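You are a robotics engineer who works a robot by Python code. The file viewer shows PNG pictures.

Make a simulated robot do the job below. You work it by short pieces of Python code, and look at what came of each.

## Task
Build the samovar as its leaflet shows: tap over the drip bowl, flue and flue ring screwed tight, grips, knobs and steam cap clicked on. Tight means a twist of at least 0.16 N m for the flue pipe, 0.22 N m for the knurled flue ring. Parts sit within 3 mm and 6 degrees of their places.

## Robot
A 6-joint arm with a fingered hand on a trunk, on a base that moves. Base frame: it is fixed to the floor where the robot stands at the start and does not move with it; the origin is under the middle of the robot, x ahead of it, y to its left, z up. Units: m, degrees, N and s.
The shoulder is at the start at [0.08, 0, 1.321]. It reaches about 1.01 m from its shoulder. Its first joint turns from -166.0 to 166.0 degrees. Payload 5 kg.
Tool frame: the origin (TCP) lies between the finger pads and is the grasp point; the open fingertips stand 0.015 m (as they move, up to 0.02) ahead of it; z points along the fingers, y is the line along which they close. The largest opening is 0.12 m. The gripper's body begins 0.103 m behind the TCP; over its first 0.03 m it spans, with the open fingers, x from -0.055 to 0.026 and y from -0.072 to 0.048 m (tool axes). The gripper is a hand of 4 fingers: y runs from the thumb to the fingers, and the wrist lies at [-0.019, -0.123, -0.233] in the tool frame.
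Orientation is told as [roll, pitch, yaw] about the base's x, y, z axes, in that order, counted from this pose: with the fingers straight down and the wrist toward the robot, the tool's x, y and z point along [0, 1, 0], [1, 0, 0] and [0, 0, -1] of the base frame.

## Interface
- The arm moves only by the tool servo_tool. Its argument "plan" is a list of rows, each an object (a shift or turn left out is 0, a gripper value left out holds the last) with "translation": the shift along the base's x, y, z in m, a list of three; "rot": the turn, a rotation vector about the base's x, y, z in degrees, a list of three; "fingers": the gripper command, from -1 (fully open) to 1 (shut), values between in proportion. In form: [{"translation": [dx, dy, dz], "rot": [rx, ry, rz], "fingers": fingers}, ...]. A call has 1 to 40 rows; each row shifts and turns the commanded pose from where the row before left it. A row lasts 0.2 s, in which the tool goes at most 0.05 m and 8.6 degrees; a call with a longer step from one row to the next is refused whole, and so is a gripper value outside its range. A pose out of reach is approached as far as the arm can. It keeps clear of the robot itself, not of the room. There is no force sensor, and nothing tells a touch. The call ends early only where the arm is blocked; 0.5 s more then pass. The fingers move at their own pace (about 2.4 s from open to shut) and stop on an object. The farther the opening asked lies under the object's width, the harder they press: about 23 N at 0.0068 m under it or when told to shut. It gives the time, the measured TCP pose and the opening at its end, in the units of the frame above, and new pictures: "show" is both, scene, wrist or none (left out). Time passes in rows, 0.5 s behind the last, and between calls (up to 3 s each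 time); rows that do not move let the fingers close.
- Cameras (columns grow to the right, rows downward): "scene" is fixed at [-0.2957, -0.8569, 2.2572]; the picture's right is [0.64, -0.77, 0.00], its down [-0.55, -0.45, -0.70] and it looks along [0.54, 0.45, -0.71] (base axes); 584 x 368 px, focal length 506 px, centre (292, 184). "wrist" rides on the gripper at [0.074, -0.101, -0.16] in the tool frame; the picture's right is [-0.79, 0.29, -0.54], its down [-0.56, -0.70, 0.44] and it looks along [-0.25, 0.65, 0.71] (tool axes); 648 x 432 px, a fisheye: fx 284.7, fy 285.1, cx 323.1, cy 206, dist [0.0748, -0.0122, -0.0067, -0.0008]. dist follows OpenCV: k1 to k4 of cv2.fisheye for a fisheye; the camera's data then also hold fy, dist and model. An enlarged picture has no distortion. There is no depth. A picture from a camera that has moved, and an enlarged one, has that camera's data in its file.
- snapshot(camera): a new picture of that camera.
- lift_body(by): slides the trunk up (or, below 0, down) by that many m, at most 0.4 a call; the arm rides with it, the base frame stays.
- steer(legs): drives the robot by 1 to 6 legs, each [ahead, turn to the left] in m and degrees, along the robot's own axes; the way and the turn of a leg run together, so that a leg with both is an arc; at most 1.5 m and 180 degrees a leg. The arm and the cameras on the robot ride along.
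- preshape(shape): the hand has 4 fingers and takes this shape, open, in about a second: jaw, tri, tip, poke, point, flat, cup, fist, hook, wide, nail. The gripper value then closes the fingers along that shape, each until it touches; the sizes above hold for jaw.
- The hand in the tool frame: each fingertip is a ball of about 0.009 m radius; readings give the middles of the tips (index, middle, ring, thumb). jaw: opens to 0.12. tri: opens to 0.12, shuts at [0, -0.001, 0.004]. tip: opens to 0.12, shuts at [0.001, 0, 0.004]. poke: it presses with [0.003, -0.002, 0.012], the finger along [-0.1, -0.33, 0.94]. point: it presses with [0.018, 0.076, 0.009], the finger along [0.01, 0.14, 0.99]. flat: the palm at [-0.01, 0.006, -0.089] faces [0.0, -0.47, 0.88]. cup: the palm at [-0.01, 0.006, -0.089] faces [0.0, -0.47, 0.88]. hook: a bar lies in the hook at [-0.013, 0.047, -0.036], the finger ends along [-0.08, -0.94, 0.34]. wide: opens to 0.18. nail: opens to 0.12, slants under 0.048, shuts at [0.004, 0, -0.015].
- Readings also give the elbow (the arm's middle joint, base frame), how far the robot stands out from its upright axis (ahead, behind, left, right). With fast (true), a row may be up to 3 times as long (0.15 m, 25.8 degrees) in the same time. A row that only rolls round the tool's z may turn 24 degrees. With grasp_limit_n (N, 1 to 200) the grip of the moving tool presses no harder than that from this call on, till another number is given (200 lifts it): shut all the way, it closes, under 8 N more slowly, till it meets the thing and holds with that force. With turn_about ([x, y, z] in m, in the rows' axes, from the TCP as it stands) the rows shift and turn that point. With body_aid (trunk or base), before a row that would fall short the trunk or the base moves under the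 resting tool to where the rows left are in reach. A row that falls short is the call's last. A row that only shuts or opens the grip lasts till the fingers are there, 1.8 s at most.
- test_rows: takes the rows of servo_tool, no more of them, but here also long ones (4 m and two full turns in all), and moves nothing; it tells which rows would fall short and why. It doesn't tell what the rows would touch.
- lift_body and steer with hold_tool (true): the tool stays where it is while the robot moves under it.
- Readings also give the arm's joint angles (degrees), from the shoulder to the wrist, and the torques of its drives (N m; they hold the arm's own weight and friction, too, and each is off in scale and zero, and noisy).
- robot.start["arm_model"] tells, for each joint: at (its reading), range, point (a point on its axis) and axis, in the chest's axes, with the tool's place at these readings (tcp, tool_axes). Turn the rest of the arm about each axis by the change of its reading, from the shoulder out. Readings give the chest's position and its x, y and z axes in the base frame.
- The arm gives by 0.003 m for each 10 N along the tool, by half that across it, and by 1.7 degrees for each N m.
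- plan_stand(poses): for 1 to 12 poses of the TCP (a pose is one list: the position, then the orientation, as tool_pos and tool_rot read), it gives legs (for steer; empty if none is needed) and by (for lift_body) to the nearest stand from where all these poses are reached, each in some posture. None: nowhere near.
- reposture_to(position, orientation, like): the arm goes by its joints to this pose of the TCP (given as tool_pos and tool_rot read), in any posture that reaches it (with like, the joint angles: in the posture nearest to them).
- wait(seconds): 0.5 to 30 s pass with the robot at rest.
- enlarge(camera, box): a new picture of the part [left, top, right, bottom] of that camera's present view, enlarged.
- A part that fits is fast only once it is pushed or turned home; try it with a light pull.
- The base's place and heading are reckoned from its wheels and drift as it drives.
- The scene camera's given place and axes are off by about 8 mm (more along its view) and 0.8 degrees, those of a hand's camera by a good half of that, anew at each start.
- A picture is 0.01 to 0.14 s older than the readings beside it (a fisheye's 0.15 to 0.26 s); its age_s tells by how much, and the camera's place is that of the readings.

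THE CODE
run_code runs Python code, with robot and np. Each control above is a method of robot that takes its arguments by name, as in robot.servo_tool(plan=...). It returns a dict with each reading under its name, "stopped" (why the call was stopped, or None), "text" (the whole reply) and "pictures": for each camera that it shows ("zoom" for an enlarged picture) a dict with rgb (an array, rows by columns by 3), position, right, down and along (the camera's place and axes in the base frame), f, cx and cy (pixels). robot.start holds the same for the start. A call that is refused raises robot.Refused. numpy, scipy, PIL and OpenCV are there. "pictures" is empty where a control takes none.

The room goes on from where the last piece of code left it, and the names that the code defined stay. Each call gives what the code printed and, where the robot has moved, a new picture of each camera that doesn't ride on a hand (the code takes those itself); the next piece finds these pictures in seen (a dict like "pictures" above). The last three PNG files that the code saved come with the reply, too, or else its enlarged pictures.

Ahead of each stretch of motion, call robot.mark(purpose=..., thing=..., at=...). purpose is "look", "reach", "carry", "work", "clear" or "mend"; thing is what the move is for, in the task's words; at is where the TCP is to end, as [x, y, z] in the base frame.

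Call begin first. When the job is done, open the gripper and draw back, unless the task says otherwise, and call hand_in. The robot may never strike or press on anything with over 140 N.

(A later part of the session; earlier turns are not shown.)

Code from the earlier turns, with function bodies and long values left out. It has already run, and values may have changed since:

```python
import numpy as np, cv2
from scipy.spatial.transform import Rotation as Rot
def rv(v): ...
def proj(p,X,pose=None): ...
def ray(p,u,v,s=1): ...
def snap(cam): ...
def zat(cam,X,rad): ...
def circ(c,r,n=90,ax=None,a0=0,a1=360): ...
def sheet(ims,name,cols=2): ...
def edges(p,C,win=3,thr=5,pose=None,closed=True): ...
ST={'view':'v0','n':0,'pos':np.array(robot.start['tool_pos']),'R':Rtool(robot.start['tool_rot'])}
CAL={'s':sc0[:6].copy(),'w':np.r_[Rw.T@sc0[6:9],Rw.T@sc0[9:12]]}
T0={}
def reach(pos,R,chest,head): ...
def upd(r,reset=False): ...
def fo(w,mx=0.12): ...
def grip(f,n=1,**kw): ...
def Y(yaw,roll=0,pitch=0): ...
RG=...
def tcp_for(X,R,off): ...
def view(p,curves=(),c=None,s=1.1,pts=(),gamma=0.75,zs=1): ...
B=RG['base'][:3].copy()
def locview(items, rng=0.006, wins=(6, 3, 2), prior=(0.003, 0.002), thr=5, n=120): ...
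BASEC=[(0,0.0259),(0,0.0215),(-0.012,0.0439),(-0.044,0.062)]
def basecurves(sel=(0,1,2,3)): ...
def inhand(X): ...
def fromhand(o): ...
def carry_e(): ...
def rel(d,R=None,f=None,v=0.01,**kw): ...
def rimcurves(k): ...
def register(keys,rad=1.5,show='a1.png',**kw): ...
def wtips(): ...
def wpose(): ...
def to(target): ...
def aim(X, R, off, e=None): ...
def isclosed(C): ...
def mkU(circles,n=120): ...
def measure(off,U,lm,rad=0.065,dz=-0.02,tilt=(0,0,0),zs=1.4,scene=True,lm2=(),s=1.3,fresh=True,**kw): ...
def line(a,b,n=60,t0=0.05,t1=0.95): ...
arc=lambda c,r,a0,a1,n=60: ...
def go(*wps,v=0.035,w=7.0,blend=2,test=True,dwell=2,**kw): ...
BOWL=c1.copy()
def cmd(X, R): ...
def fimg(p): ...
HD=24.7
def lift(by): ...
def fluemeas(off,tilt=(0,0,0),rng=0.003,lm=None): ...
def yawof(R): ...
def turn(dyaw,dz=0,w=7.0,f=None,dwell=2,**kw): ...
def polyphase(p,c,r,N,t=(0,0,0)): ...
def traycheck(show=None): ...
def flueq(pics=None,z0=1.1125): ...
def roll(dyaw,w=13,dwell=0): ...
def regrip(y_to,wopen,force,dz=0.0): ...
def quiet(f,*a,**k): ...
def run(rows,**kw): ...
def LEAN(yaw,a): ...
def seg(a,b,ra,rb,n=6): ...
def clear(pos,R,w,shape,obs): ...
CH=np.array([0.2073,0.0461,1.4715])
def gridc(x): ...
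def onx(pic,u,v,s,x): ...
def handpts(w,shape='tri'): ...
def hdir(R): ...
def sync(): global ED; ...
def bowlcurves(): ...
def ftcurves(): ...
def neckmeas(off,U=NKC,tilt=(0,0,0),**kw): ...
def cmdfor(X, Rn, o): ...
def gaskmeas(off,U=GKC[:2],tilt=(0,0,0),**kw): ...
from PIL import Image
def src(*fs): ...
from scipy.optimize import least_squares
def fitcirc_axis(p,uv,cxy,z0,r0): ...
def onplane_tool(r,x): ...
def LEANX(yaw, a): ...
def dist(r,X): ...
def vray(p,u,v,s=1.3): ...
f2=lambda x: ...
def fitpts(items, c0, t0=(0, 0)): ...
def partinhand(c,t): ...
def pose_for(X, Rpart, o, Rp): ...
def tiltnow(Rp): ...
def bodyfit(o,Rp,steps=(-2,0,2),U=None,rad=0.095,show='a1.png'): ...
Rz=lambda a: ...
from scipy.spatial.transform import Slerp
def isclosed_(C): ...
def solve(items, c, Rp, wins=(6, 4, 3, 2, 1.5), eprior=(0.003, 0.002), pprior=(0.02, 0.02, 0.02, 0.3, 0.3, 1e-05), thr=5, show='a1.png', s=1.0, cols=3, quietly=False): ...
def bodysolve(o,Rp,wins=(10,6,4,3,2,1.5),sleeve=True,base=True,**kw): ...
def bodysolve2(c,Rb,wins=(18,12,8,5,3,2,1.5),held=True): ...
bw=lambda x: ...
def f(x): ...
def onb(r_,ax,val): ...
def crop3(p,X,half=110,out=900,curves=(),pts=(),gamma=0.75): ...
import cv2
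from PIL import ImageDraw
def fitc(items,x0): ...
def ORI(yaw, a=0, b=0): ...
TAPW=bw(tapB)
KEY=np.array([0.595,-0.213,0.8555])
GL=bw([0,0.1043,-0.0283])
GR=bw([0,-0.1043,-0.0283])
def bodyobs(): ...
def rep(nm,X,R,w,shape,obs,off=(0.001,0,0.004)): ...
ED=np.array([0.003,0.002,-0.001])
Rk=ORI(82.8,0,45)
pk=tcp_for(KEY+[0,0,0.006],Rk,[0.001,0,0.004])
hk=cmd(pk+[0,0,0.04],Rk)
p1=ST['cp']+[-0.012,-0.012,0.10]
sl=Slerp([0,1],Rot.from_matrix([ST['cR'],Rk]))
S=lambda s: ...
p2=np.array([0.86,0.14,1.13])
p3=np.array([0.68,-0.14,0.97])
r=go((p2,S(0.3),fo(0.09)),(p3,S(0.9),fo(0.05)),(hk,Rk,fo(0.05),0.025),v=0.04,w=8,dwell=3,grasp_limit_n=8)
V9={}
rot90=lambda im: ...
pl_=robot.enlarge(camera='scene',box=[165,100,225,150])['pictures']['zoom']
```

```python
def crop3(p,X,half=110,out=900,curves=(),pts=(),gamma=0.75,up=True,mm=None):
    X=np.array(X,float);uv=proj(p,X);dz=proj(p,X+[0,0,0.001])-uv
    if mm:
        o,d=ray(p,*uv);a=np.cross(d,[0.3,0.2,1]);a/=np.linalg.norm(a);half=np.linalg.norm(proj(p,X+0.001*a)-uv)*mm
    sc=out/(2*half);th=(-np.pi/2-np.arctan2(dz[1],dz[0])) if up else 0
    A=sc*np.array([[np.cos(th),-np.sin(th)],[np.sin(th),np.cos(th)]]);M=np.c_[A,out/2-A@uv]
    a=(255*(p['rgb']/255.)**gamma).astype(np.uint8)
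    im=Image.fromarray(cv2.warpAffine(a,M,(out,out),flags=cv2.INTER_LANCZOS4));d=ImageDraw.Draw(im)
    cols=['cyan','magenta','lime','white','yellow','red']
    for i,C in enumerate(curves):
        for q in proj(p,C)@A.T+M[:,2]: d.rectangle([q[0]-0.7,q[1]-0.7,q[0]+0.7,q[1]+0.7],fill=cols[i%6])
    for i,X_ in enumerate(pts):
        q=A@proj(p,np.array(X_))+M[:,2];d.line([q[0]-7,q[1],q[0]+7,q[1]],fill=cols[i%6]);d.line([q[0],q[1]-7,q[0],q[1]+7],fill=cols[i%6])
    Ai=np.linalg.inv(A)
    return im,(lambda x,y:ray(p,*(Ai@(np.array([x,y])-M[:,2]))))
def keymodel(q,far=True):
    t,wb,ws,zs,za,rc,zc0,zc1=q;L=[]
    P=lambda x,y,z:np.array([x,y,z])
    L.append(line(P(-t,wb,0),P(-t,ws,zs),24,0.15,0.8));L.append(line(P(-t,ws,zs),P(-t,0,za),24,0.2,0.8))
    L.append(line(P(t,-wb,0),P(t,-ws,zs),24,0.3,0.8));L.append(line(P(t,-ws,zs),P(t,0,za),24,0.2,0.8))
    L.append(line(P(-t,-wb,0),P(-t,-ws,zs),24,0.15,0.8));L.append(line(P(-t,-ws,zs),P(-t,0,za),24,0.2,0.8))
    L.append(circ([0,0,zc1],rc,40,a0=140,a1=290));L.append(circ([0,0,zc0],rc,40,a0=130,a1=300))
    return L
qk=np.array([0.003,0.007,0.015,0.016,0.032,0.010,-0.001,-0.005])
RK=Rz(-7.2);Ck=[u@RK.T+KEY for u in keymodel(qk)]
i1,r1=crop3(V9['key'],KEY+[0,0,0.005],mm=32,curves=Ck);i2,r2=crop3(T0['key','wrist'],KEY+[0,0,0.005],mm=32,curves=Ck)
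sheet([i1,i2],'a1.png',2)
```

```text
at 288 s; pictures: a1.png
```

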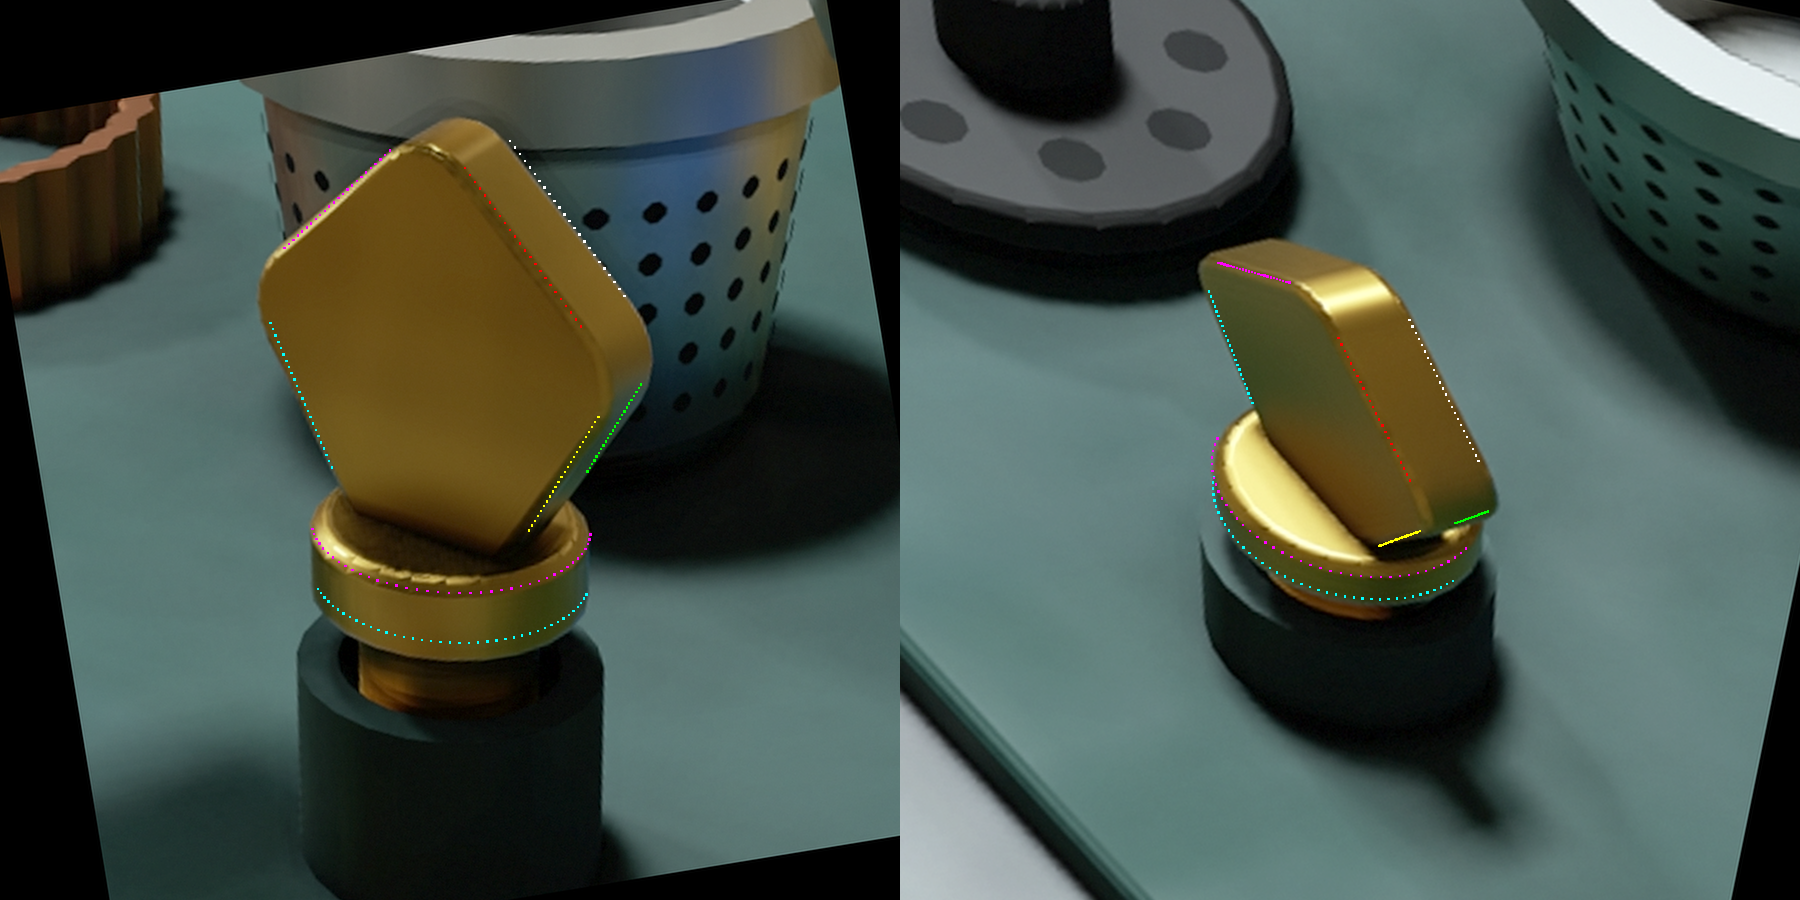

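```python
def shapefit(pics,model,q0,sig,wins=(8,5,3,2),thr=5,sel=None):
    q=np.array(q0,float);q0=q.copy();sig=np.array(sig,float)
    for win in wins:
        obs=[]
        for ip,p in enumerate(pics):
            for i,C in enumerate(model(q)):
                if sel and sel[ip] is not None and i not in sel[ip]: continue
                ok,uv,nn=edges(p,C,win,thr,closed=isclosed_(C));obs.append((p,i,ok,uv[ok],nn[ok]))
        def f(q):
            M=model(q);out=[(q-q0)/sig]
            for p,i,ok,uv,nn in obs:
                if ok.any(): d=((proj(p,M[i][ok])-uv)*nn).sum(1);out.append(np.sign(d)*np.sqrt(np.log1p((d/0.8)**2))*0.8)
            return np.concatenate(out)
        so=least_squares(f,q,x_scale=sig);q=so.x
    print(q.round(4),[int(o[2].sum()) for o in obs]);return q
km=lambda q:[u@Rz(q[3]).T+q[:3] for u in keymodel(q[4:])]
q0=np.r_[KEY,-7.2,0.003,0.0065,0.015,0.016,0.032,0.010,-0.001,-0.0062]
q=shapefit([V9['key'],T0['key','wrist']],km,q0,[0.002]*3+[1,0.0003]+[0.001]*5+[0.0001,0.001],sel=[[0,1,2,3,6],[0,3,6]])
i1,r1=crop3(V9['key'],KEY+[0,0,0.005],mm=32,curves=km(q));i2,r2=crop3(T0['key','wrist'],KEY+[0,0,0.005],mm=32,curves=km(q))
sheet([i1,i2],'a1.png',2)
```

```text
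[ 0.5952 -0.213   0.855  -6.2081  0.0031  0.0065  0.0155  0.0158  0.0318  0.01   -0.001  -0.006 ] [24, 24, 24, 24, 36, 24, 24, 40]
at 288 s; pictures: a1.png
```

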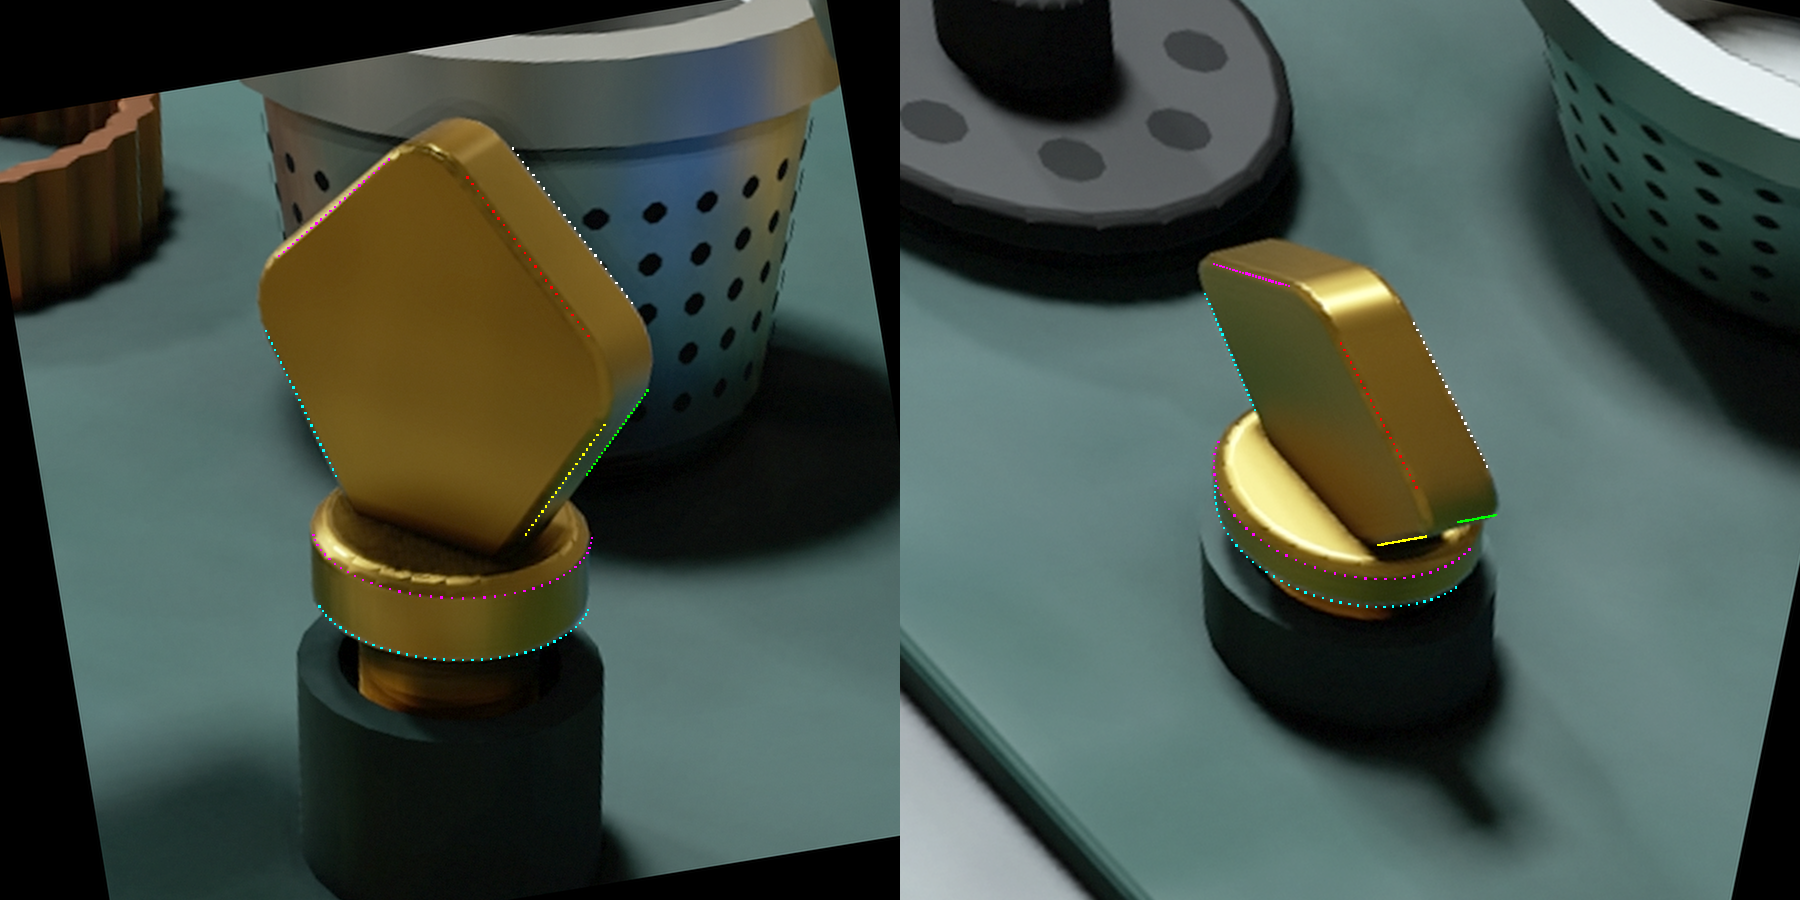

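```python
KEY=q[:3].copy();qk=q[4:].copy();KM=keymodel(qk)
sync()
pk=tcp_for(KEY+[0,0,0.004],Rk,[0.0007,0,0.0045])
r=go((to(pk),Rk,fo(0.044)),v=0.012,dwell=3);print(r['fingertips'])
carry_e()
it=[(zat('wrist',RG[k][:3],max(RG[k][3]*1.4,0.025)),rimcurves(k)) for k in ('knob1','knob2')]
pkey=zat('wrist',KEY+[0,0,0.005],0.04)
Kw=[u@Rz(-6.7).T+KEY for u in KM]
locview(it+[(pkey,[Kw[i] for i in (0,1,2,3,6)])],rng=0.003)
T=wtips();print('tips-key',(T[[0,3]]-KEY)@Rz(-6.7))
sheet([crop3(pkey,KEY+[0,0,0.005],mm=40,curves=Kw,pts=T[[0,3]])[0],view(it[1][0],it[1][1],s=1.3)],'a1.png',2)
```

```text
ED [ 2.7  0.9 -1.1]
[v1010] t=290.1 pos [0.5906, -0.2141, 0.8674] rot [-45.1, -0.2, 82.7] open 0.045 | dev mm [ 0.8 -0.6  3.7] deg [ 0.2 -0.1 -0.1] | q [94.5, 5.9, 0.0, 86.1, 54.6, -107.1, -158.3] tq [-0.81, 10.47, -1.89, 10.65, 1.83, -0.32, -0.04]  
[[0.0002, 0.0318, 0.0046], [-0.0119, -0.0046, -0.0554], [-0.0334, -0.0082, -0.066], [0.0, -0.0324, 0.004]]
view v1010 mm [ 2.3  1.4 -3.5] deg [-0.02  0.03 -0.07] +- [0.3 0.2 0.1] [30, 63, 17, 24, 22, 13, 39]
tips-key [[ 0.0001  0.0319  0.0046]
 [-0.001  -0.0323  0.0049]]
at 290 s; pictures: scene, a1.png
```

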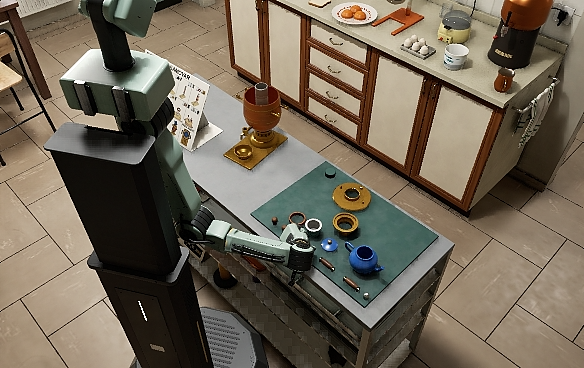

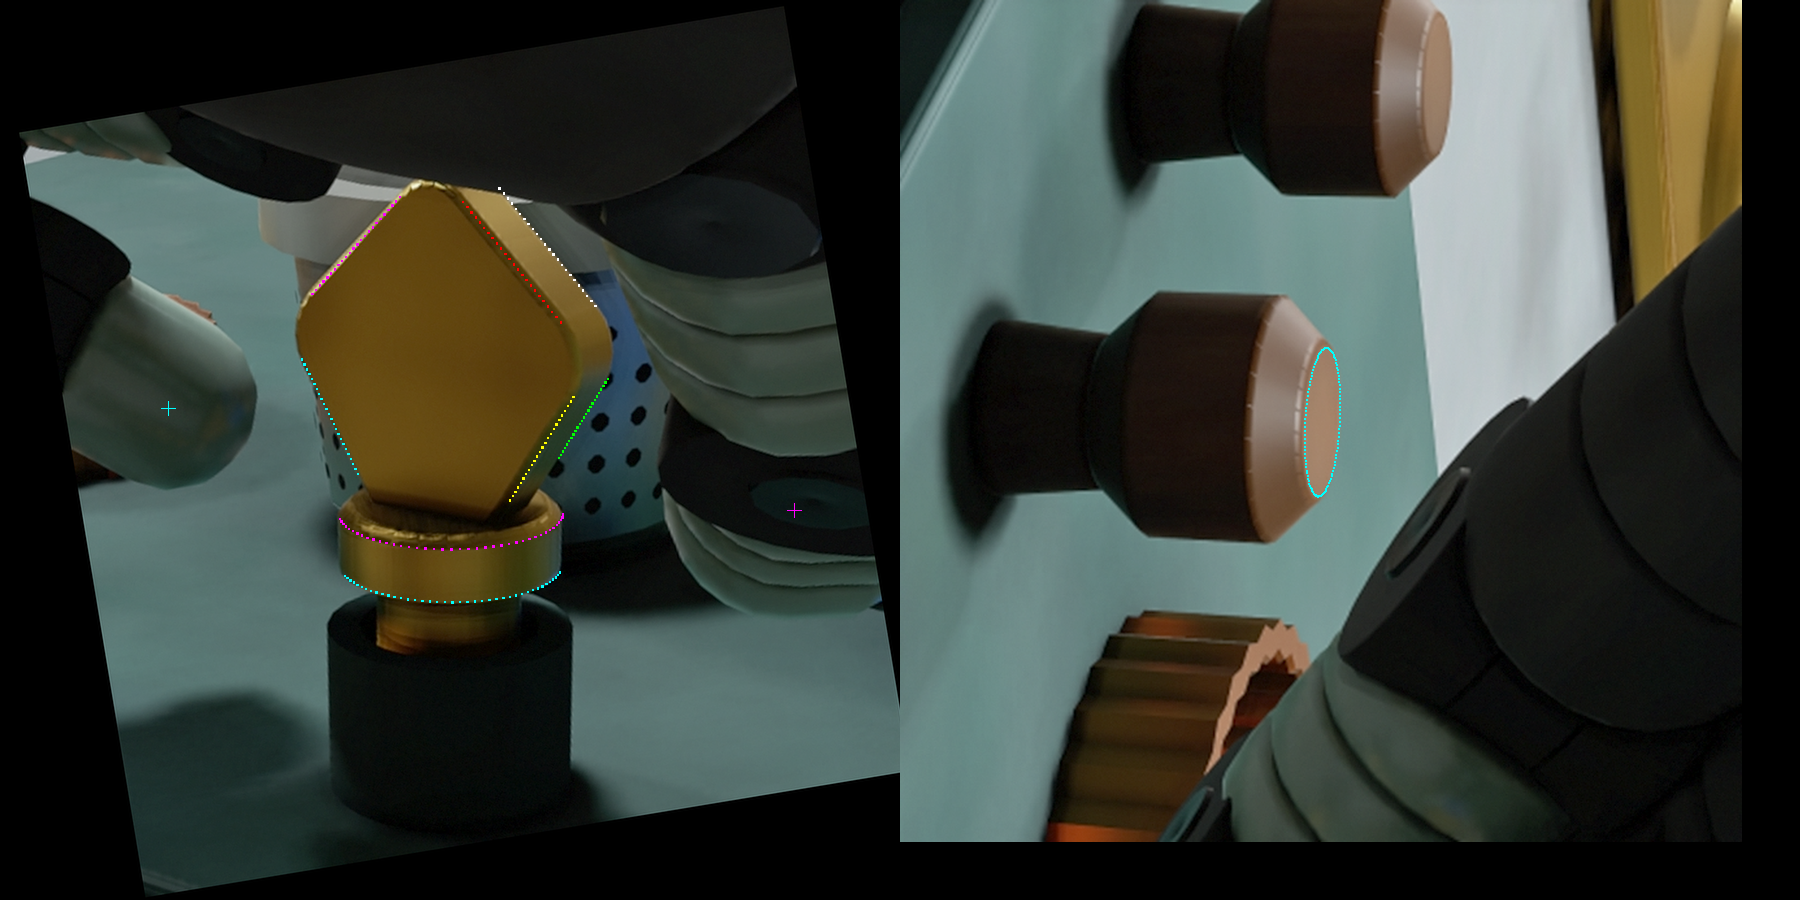

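```python
r=grip(1,n=1,grasp_limit_n=7);print(r['fingertips'])
r=run([{'translation':[0,0,0]}]*2);print(r['fingertips'])
carry_e()
pkey=zat('wrist',KEY+[0,0,0.005],0.04)
T=wtips();print('tips-key',(T[[0,3]]-KEY)@Rz(-6.7))
sheet([crop3(pkey,KEY+[0,0,0.005],mm=40,curves=Kw,pts=T[[0,3]])[0]],'a1.png',1)
```

```text
[v1011] t=292.0 pos [0.5906, -0.2136, 0.8673] rot [-45.1, -0.2, 82.7] open 0.0134 | dev mm [ 0.8 -0.1  3.6] deg [ 0.2 -0.1 -0.1] | q [94.5, 5.9, 0.0, 86.1, 54.7, -107.1, -158.2] tq [-0.65, 11.35, -1.31, 10.66, 1.69, 0.07, -0.01]  
[[0.0023, 0.0158, 0.0048], [-0.0114, -0.0048, -0.0616], [-0.033, -0.0072, -0.072], [-0.0004, -0.0176, 0.0027]]
[v1012] t=292.8 pos [0.5908, -0.2136, 0.8672] rot [-45.1, -0.2, 82.7] open 0.0156 | dev mm [ 1.  -0.1  3.5] deg [ 0.2 -0.1 -0.1] | q [94.4, 5.9, 0.0, 86.1, 54.7, -107.1, -158.2] tq [0.43, 11.42, -0.71, 9.85, 1.7, -0.12, -0.02]  
[[0.0023, 0.0158, 0.0048], [-0.0113, -0.0051, -0.0649], [-0.0327, -0.0066, -0.0743], [0.0019, -0.0187, 0.0034]]
tips-key [[-0.0014  0.0165  0.0027]
 [-0.0025 -0.018   0.0038]]
at 293 s; pictures: scene, a1.png
```

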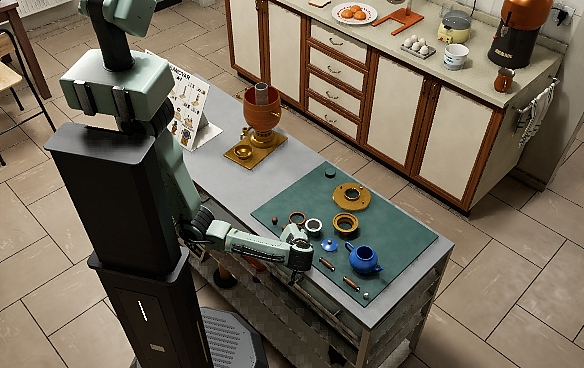

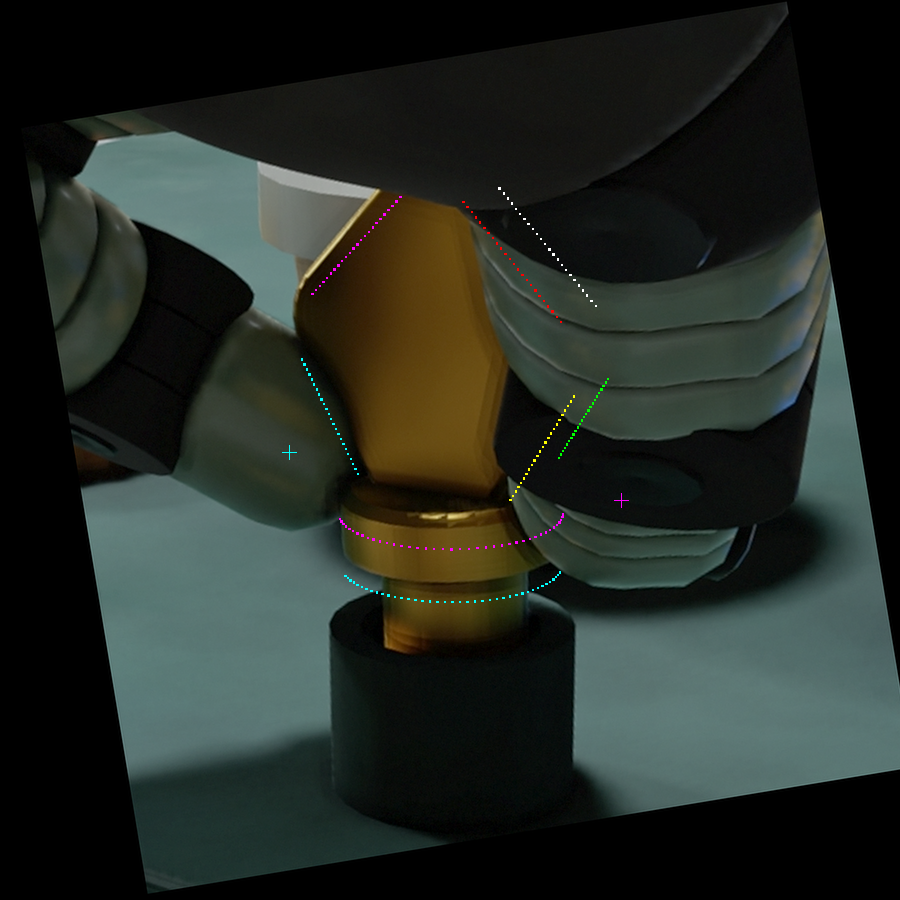

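```python
pkey=zat('wrist',KEY+[0,0,0.005],0.028)
i1,r1=crop3(pkey,KEY+[0,0,0.005],mm=28,out=1100,gamma=0.5)
ks=zat('scene',KEY,0.03);i2,r2=crop3(ks,KEY,mm=45,out=800,gamma=0.6)
sheet([i1,i2],'a1.png',2)
```

```text
at 293 s; pictures: none, as the robot has not moved
```

```python
i1.save('a1.png');i2.save('a2.png')
```

```text
at 293 s; pictures: a1.png, a2.png
```

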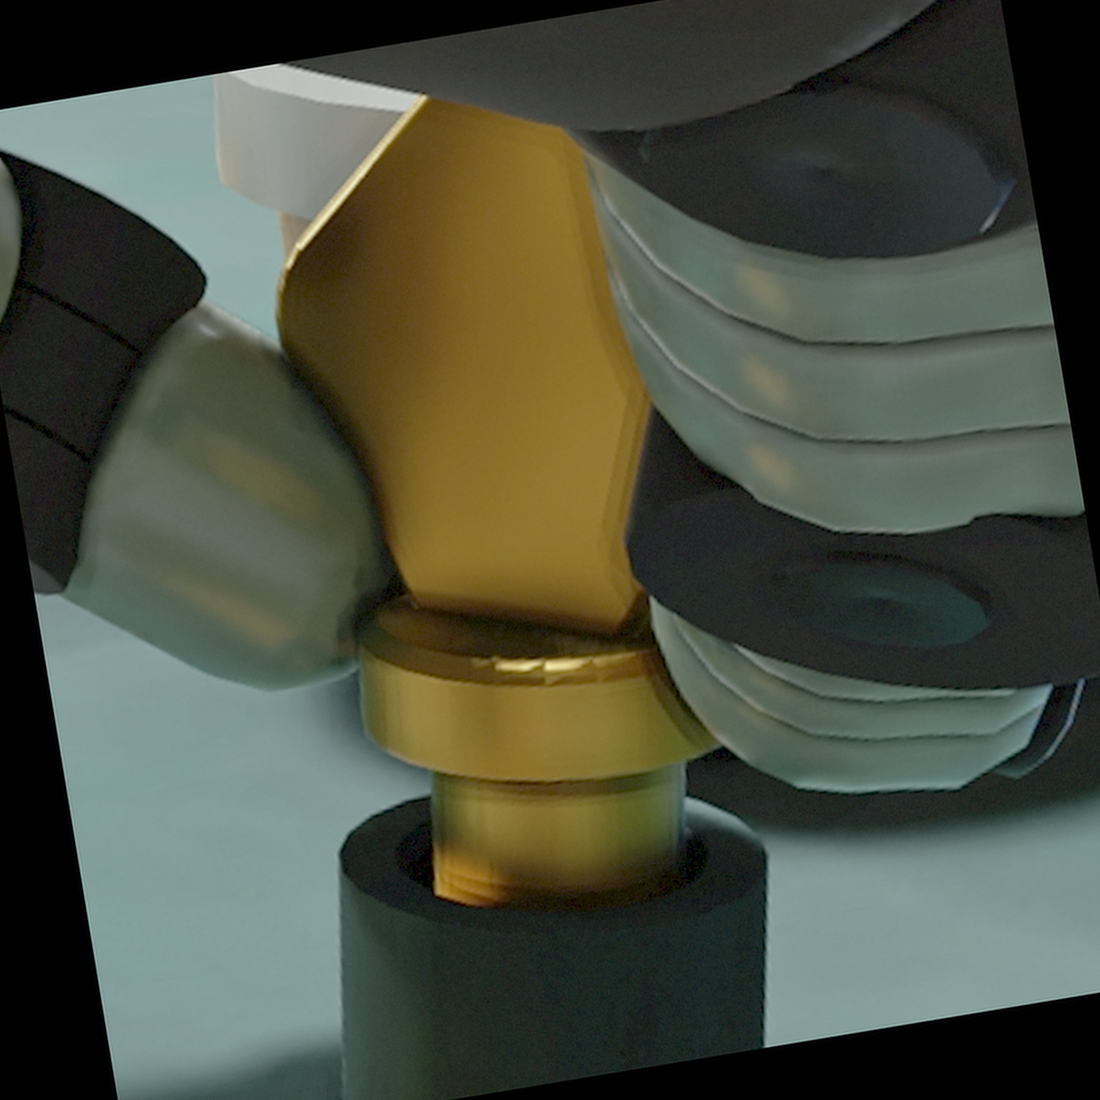

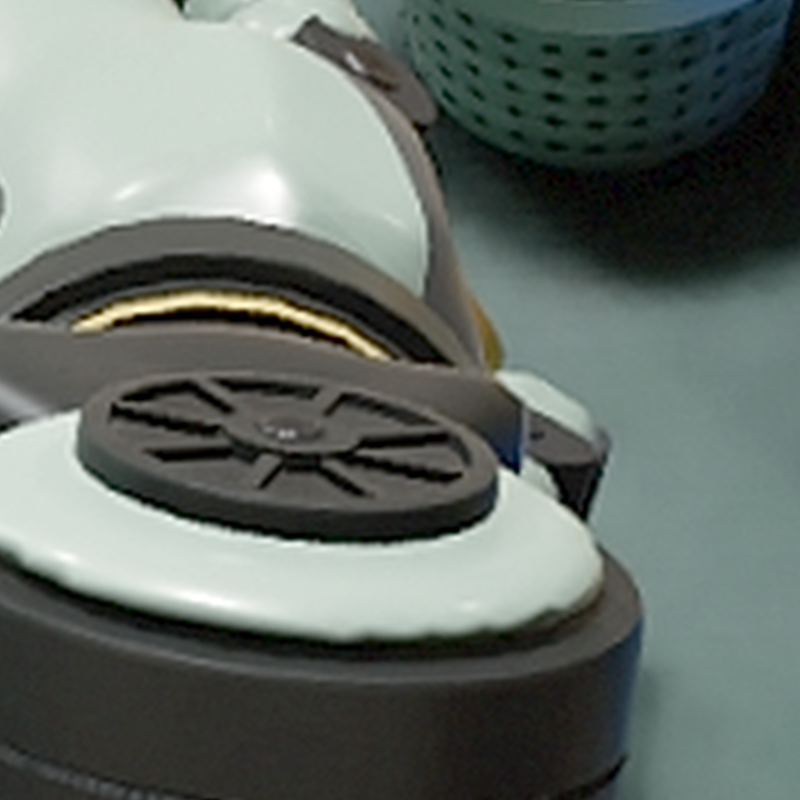

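```python
t_,wb,ws,zs,za,rc,zc0,zc1=qk
def seg3(a,b): return np.array(a)+np.linspace(-0.1,1.1,200)[:,None]*(np.array(b)-np.array(a))
def posefit(items,c0,R0,prior=(0.005,0.005,0.005,0.3,0.3,0.3)):
    # items: (ray, dense curve in part axes, extra radius): the ray passes the curve at that distance
    def f(x):
        R=rv(x[3:])@R0;out=list(x/np.array(prior)*1e-4)
        for (o,d),C,rad in items:
            V=C@R.T+c0+x[:3]-o;V=V-np.outer(V@d,d);A=V[:-1];Dv=V[1:]-A
            s_=np.clip(-(A*Dv).sum(1)/((Dv*Dv).sum(1)+1e-18),0,1);P=A+s_[:,None]*Dv;k=np.argmin((P*P).sum(1))
            out.append(np.linalg.norm(P[k])-rad if rad else P[k]@np.cross(d,Dv[k])/(np.linalg.norm(Dv[k])+1e-18))
        return np.array(out)
    s=least_squares(f,np.zeros(6),x_scale=[0.001]*3+[0.05]*3);R=rv(s.x[3:])@R0;c=c0+s.x[:3]
    print('c',c.round(4),'tilt',np.degrees([-R[1,2],R[0,2]]).round(1),'hd',round(float(np.degrees(np.arctan2(R[1,0],R[0,0]))),1),'res',(s.fun[6:]*1e3).round(2));return c,R
UL=seg3([-t_,ws,zs],[-t_,0,za]);LL=seg3([-t_,wb,0],[-t_,ws,zs]);BL=seg3([-t_,wb,0],[-t_,-wb,0]);AX=seg3([0,0,-0.025],[0,0,0])
CL=circ([0,0,zc1],rc,120,a0=90,a1=330);CU=circ([0,0,zc0],rc,120,a0=90,a1=330)
I=[(r1(425,104),UL,0),(r1(300,250),UL,0),(r1(420,603),BL,0),(r1(610,635),BL,0),(r1(388,535),LL,0),(r1(408,590),LL,0)]
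I+=[(r1(*u),CL,0) for u in [(366,730),(450,772),(560,781),(660,768),(712,750)]]+[(r1(*u),CU,0) for u in [(375,660),(450,681),(560,687),(655,674)]]
I+=[(r1(*u),AX,0.0065) for u in [(431,790),(435,880),(686,775),(684,850)]]
ck,Rkey=posefit(I,KEY,Rz(-6.7))
crop3(pkey,KEY+[0,0,0.005],mm=28,out=1100,gamma=0.5,curves=[u@Rkey.T+ck for u in KM])[0].save('a1.png')
```

```text
c [ 0.5945 -0.2134  0.8573] tilt [-1.  -0.9] hd -10.9 res [-0.12  0.04 -0.03  0.17 -0.23  0.08  0.02 -0.03 -0.04  0.02  0.08 -0.26 -0.05 -0.    0.1   0.09  0.04  0.13 -0.01]
at 293 s; pictures: a1.png
```

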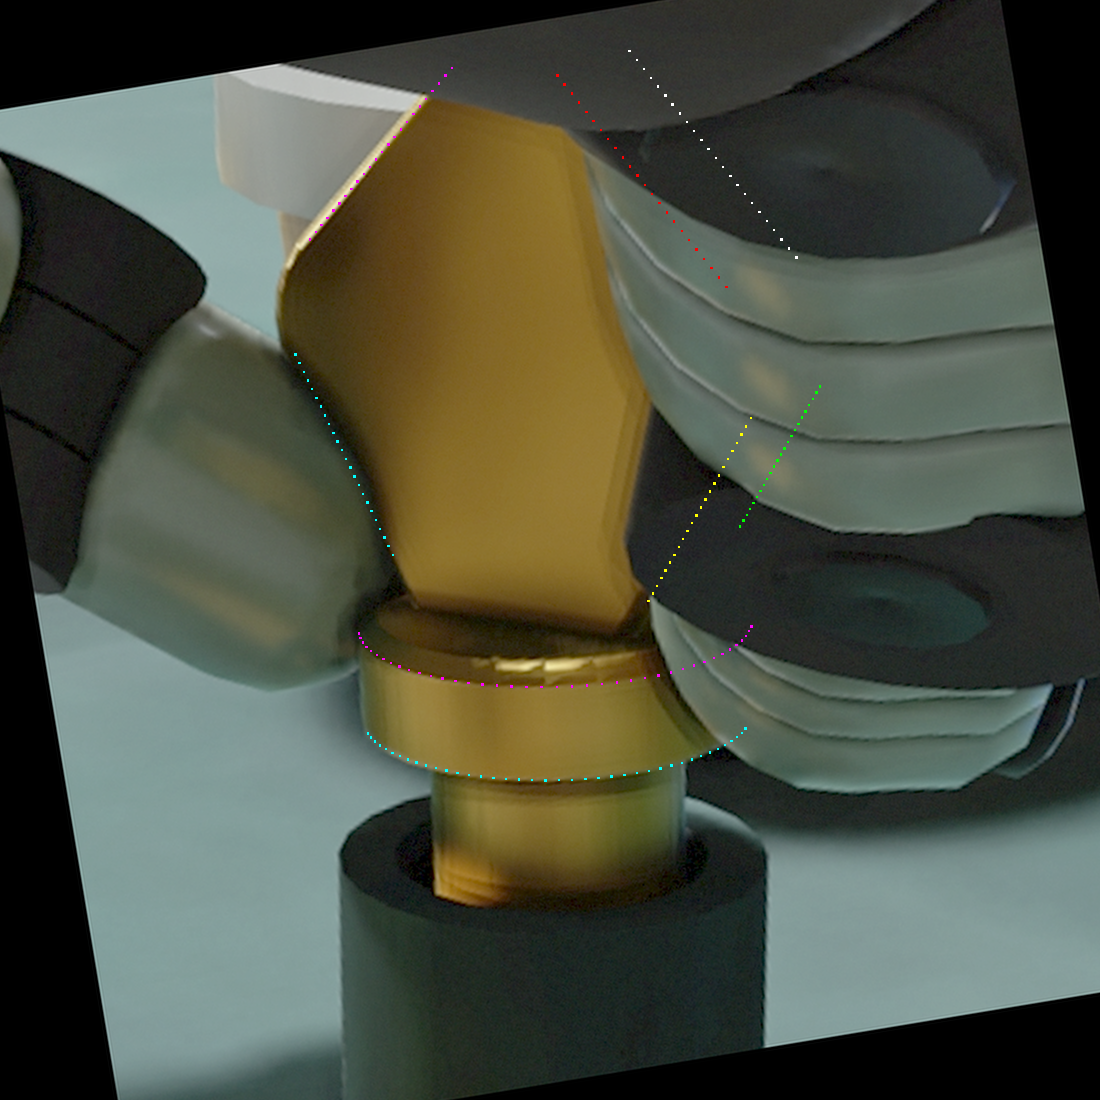

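```python
oK,RKh=partinhand(ck,Rot.from_matrix(Rz(-9.5)@Rz(10.9)@Rkey).as_rotvec())
sync();ED_mat=ED.copy()
ph,Rh=pose_for(TAPW+[0,0,0.042],Rz(2.0),oK,RKh);ph=ph+[0.001,-0.002,0]
Rh=Rz(11.3)@ST['cR'];p_,R_=wpose();ph=ST['cp']+(TAPW+[0,0,0.042]-Rz(11.3)@R_@oK)-p_+[0.001,-0.002,0]
robot.mark(purpose='carry',thing='tap key',at=[float(x) for x in ph-[0,0,0.036]])
sl=Slerp([0,1],Rot.from_matrix([ST['cR'],Rh]));S=lambda s:sl(s).as_matrix()
p0_=ST['cp'].copy()
r=go((p0_+[0,0,0.026],S(0),None,0.008),(p0_+[0.015,0.015,0.055],S(0.05),None,0.02),(np.array([0.69,-0.03,0.99]),S(0.4),None),(ph+[-0.03,-0.05,0.008],S(1),None),(ph,Rh,None,0.02),v=0.04,dwell=3)
print(r['fingertips'])
CAL[ST['view']]=np.r_[0.001,0.0035,-0.003,0,0,0]
Image.fromarray(snap('wrist')['rgb']).resize((1296,864)).save('a2.png')
pkey=zat('wrist',TAPW+[0,0,0.025],0.05);ks=zat('scene',TAPW+[0,0,0.02],0.04)
ck=fromhand(oK);Rkey=wpose()[1]@RKh;TW=[circ(TAPW,0.012,60),circ(TAPW,0.0079,60)]
sheet([crop3(p,TAPW+[0,0,0.025],mm=50,out=950,gamma=0.6,curves=[u@Rkey.T+ck for u in KM]+TW)[0] for p in (pkey,ks)],'a1.png',2)
```

```text
ED [ 2.2  1.6 -1.1]
[v1013] t=298.1 pos [0.8352, 0.2869, 1.0121] rot [-45.0, -0.3, 94.3] open 0.0143 | dev mm [1.8 0.1 1.2] deg [0.3 0.  0.2] | q [14.5, 8.5, 0.0, 107.7, 34.9, -71.8, -97.1] tq [0.01, 14.02, -0.91, 11.87, 1.26, 1.62, 0.01]  
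[[0.0016, 0.0141, 0.0054], [-0.0107, -0.0037, -0.0691], [-0.0331, -0.0047, -0.077], [0.0014, -0.019, 0.0033]]
at 298 s; pictures: scene, a2.png, a1.png
```

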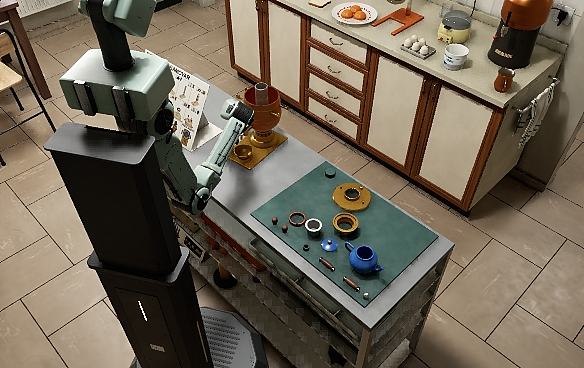

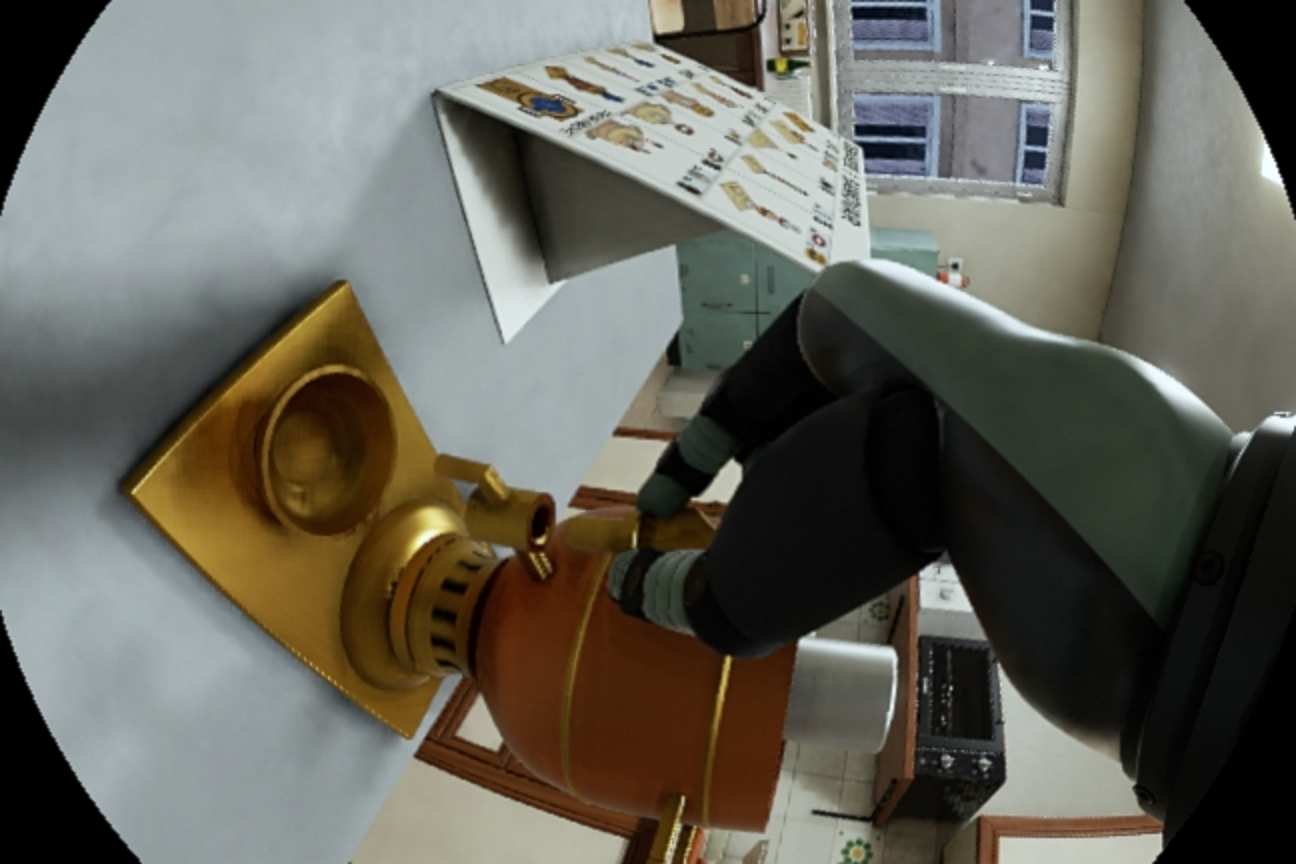

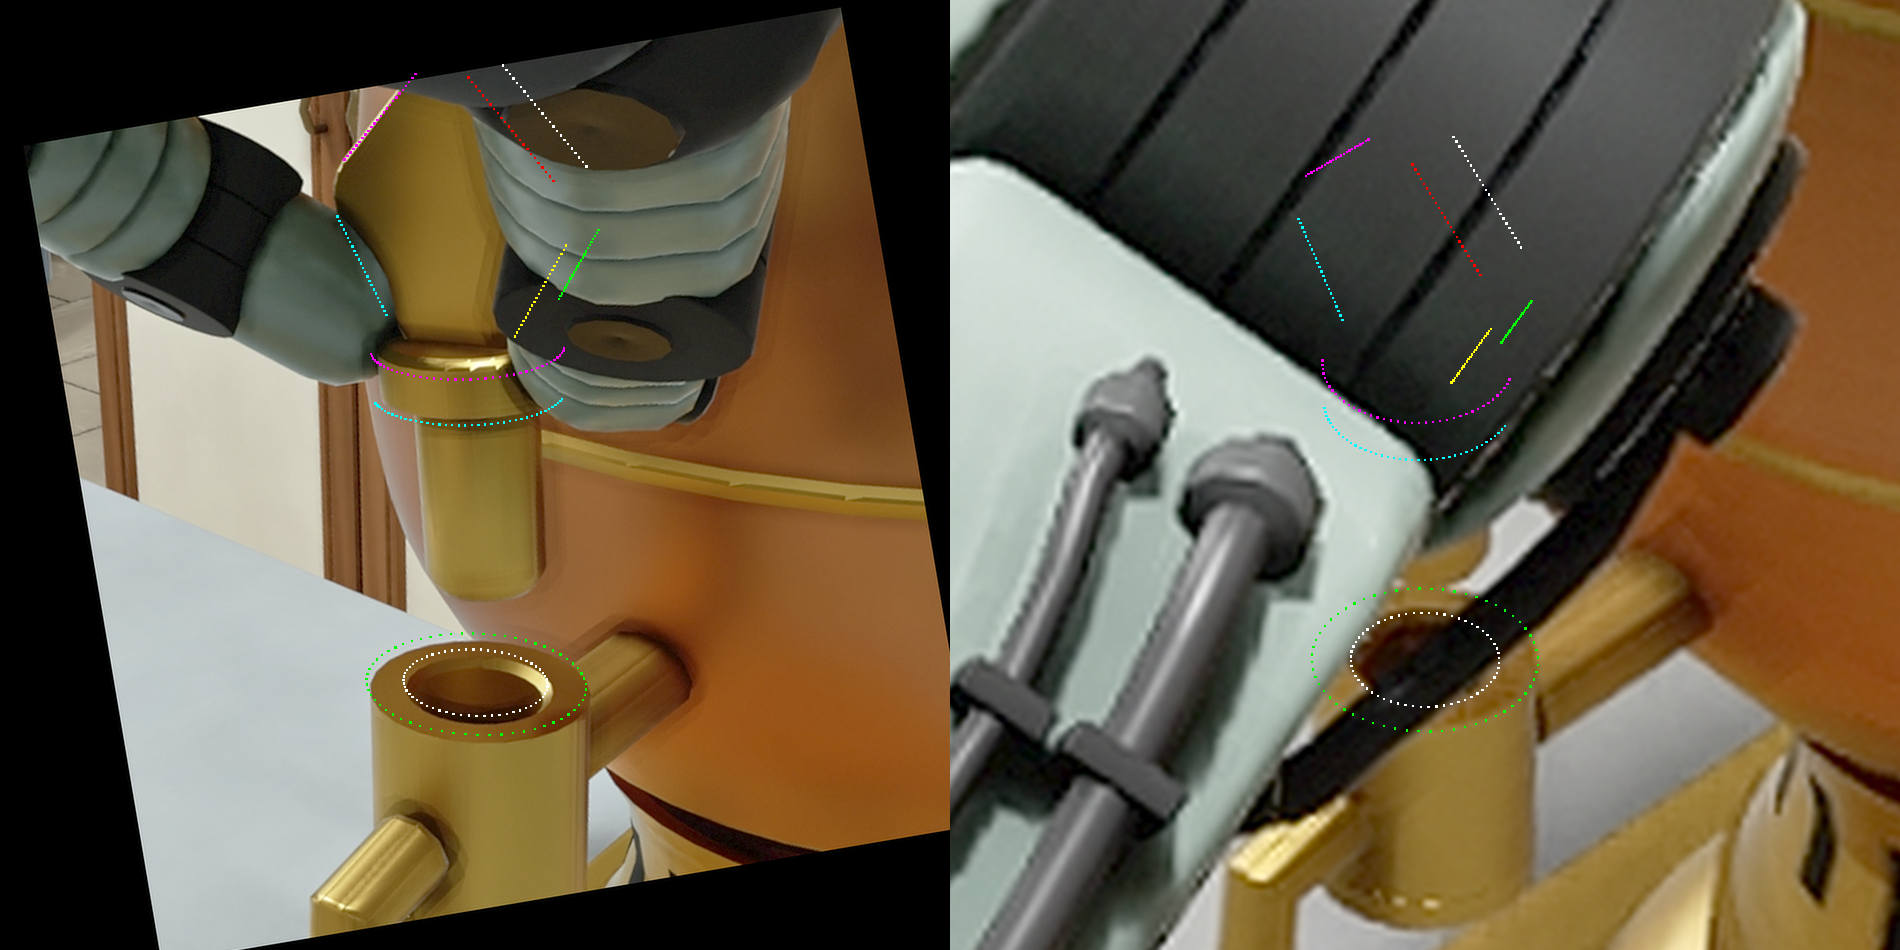

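```python
ptap=zat('wrist',TAPW,0.022)
it=[(ptap,TW),(zat('wrist',BOWL,0.055),bowlcurves()),(zat('wrist',B+[0,0,-0.02],0.075),[circ(B+[0,0,BASEC[3][0]],BASEC[3][1],60,a0=160,a1=280)])]
locview(it,rng=0.003)
sheet([view(p,cs,s=1.0) for p,cs in it],'a2.png',3)
Xk=fromhand(oK)+[0,0,-0.005];pkey=zat('wrist',Xk,0.032)
i1,r1=crop3(pkey,Xk,mm=32,out=1200,gamma=0.55);i1.save('a1.png')
```

```text
view v1013 mm [ 1.8  4.5 -2.9] deg [ 0.11 -0.02 -0.1 ] +- [0.2 0.1 0.1] [51, 48, 113, 118, 59]
at 298 s; pictures: a2.png, a1.png
```

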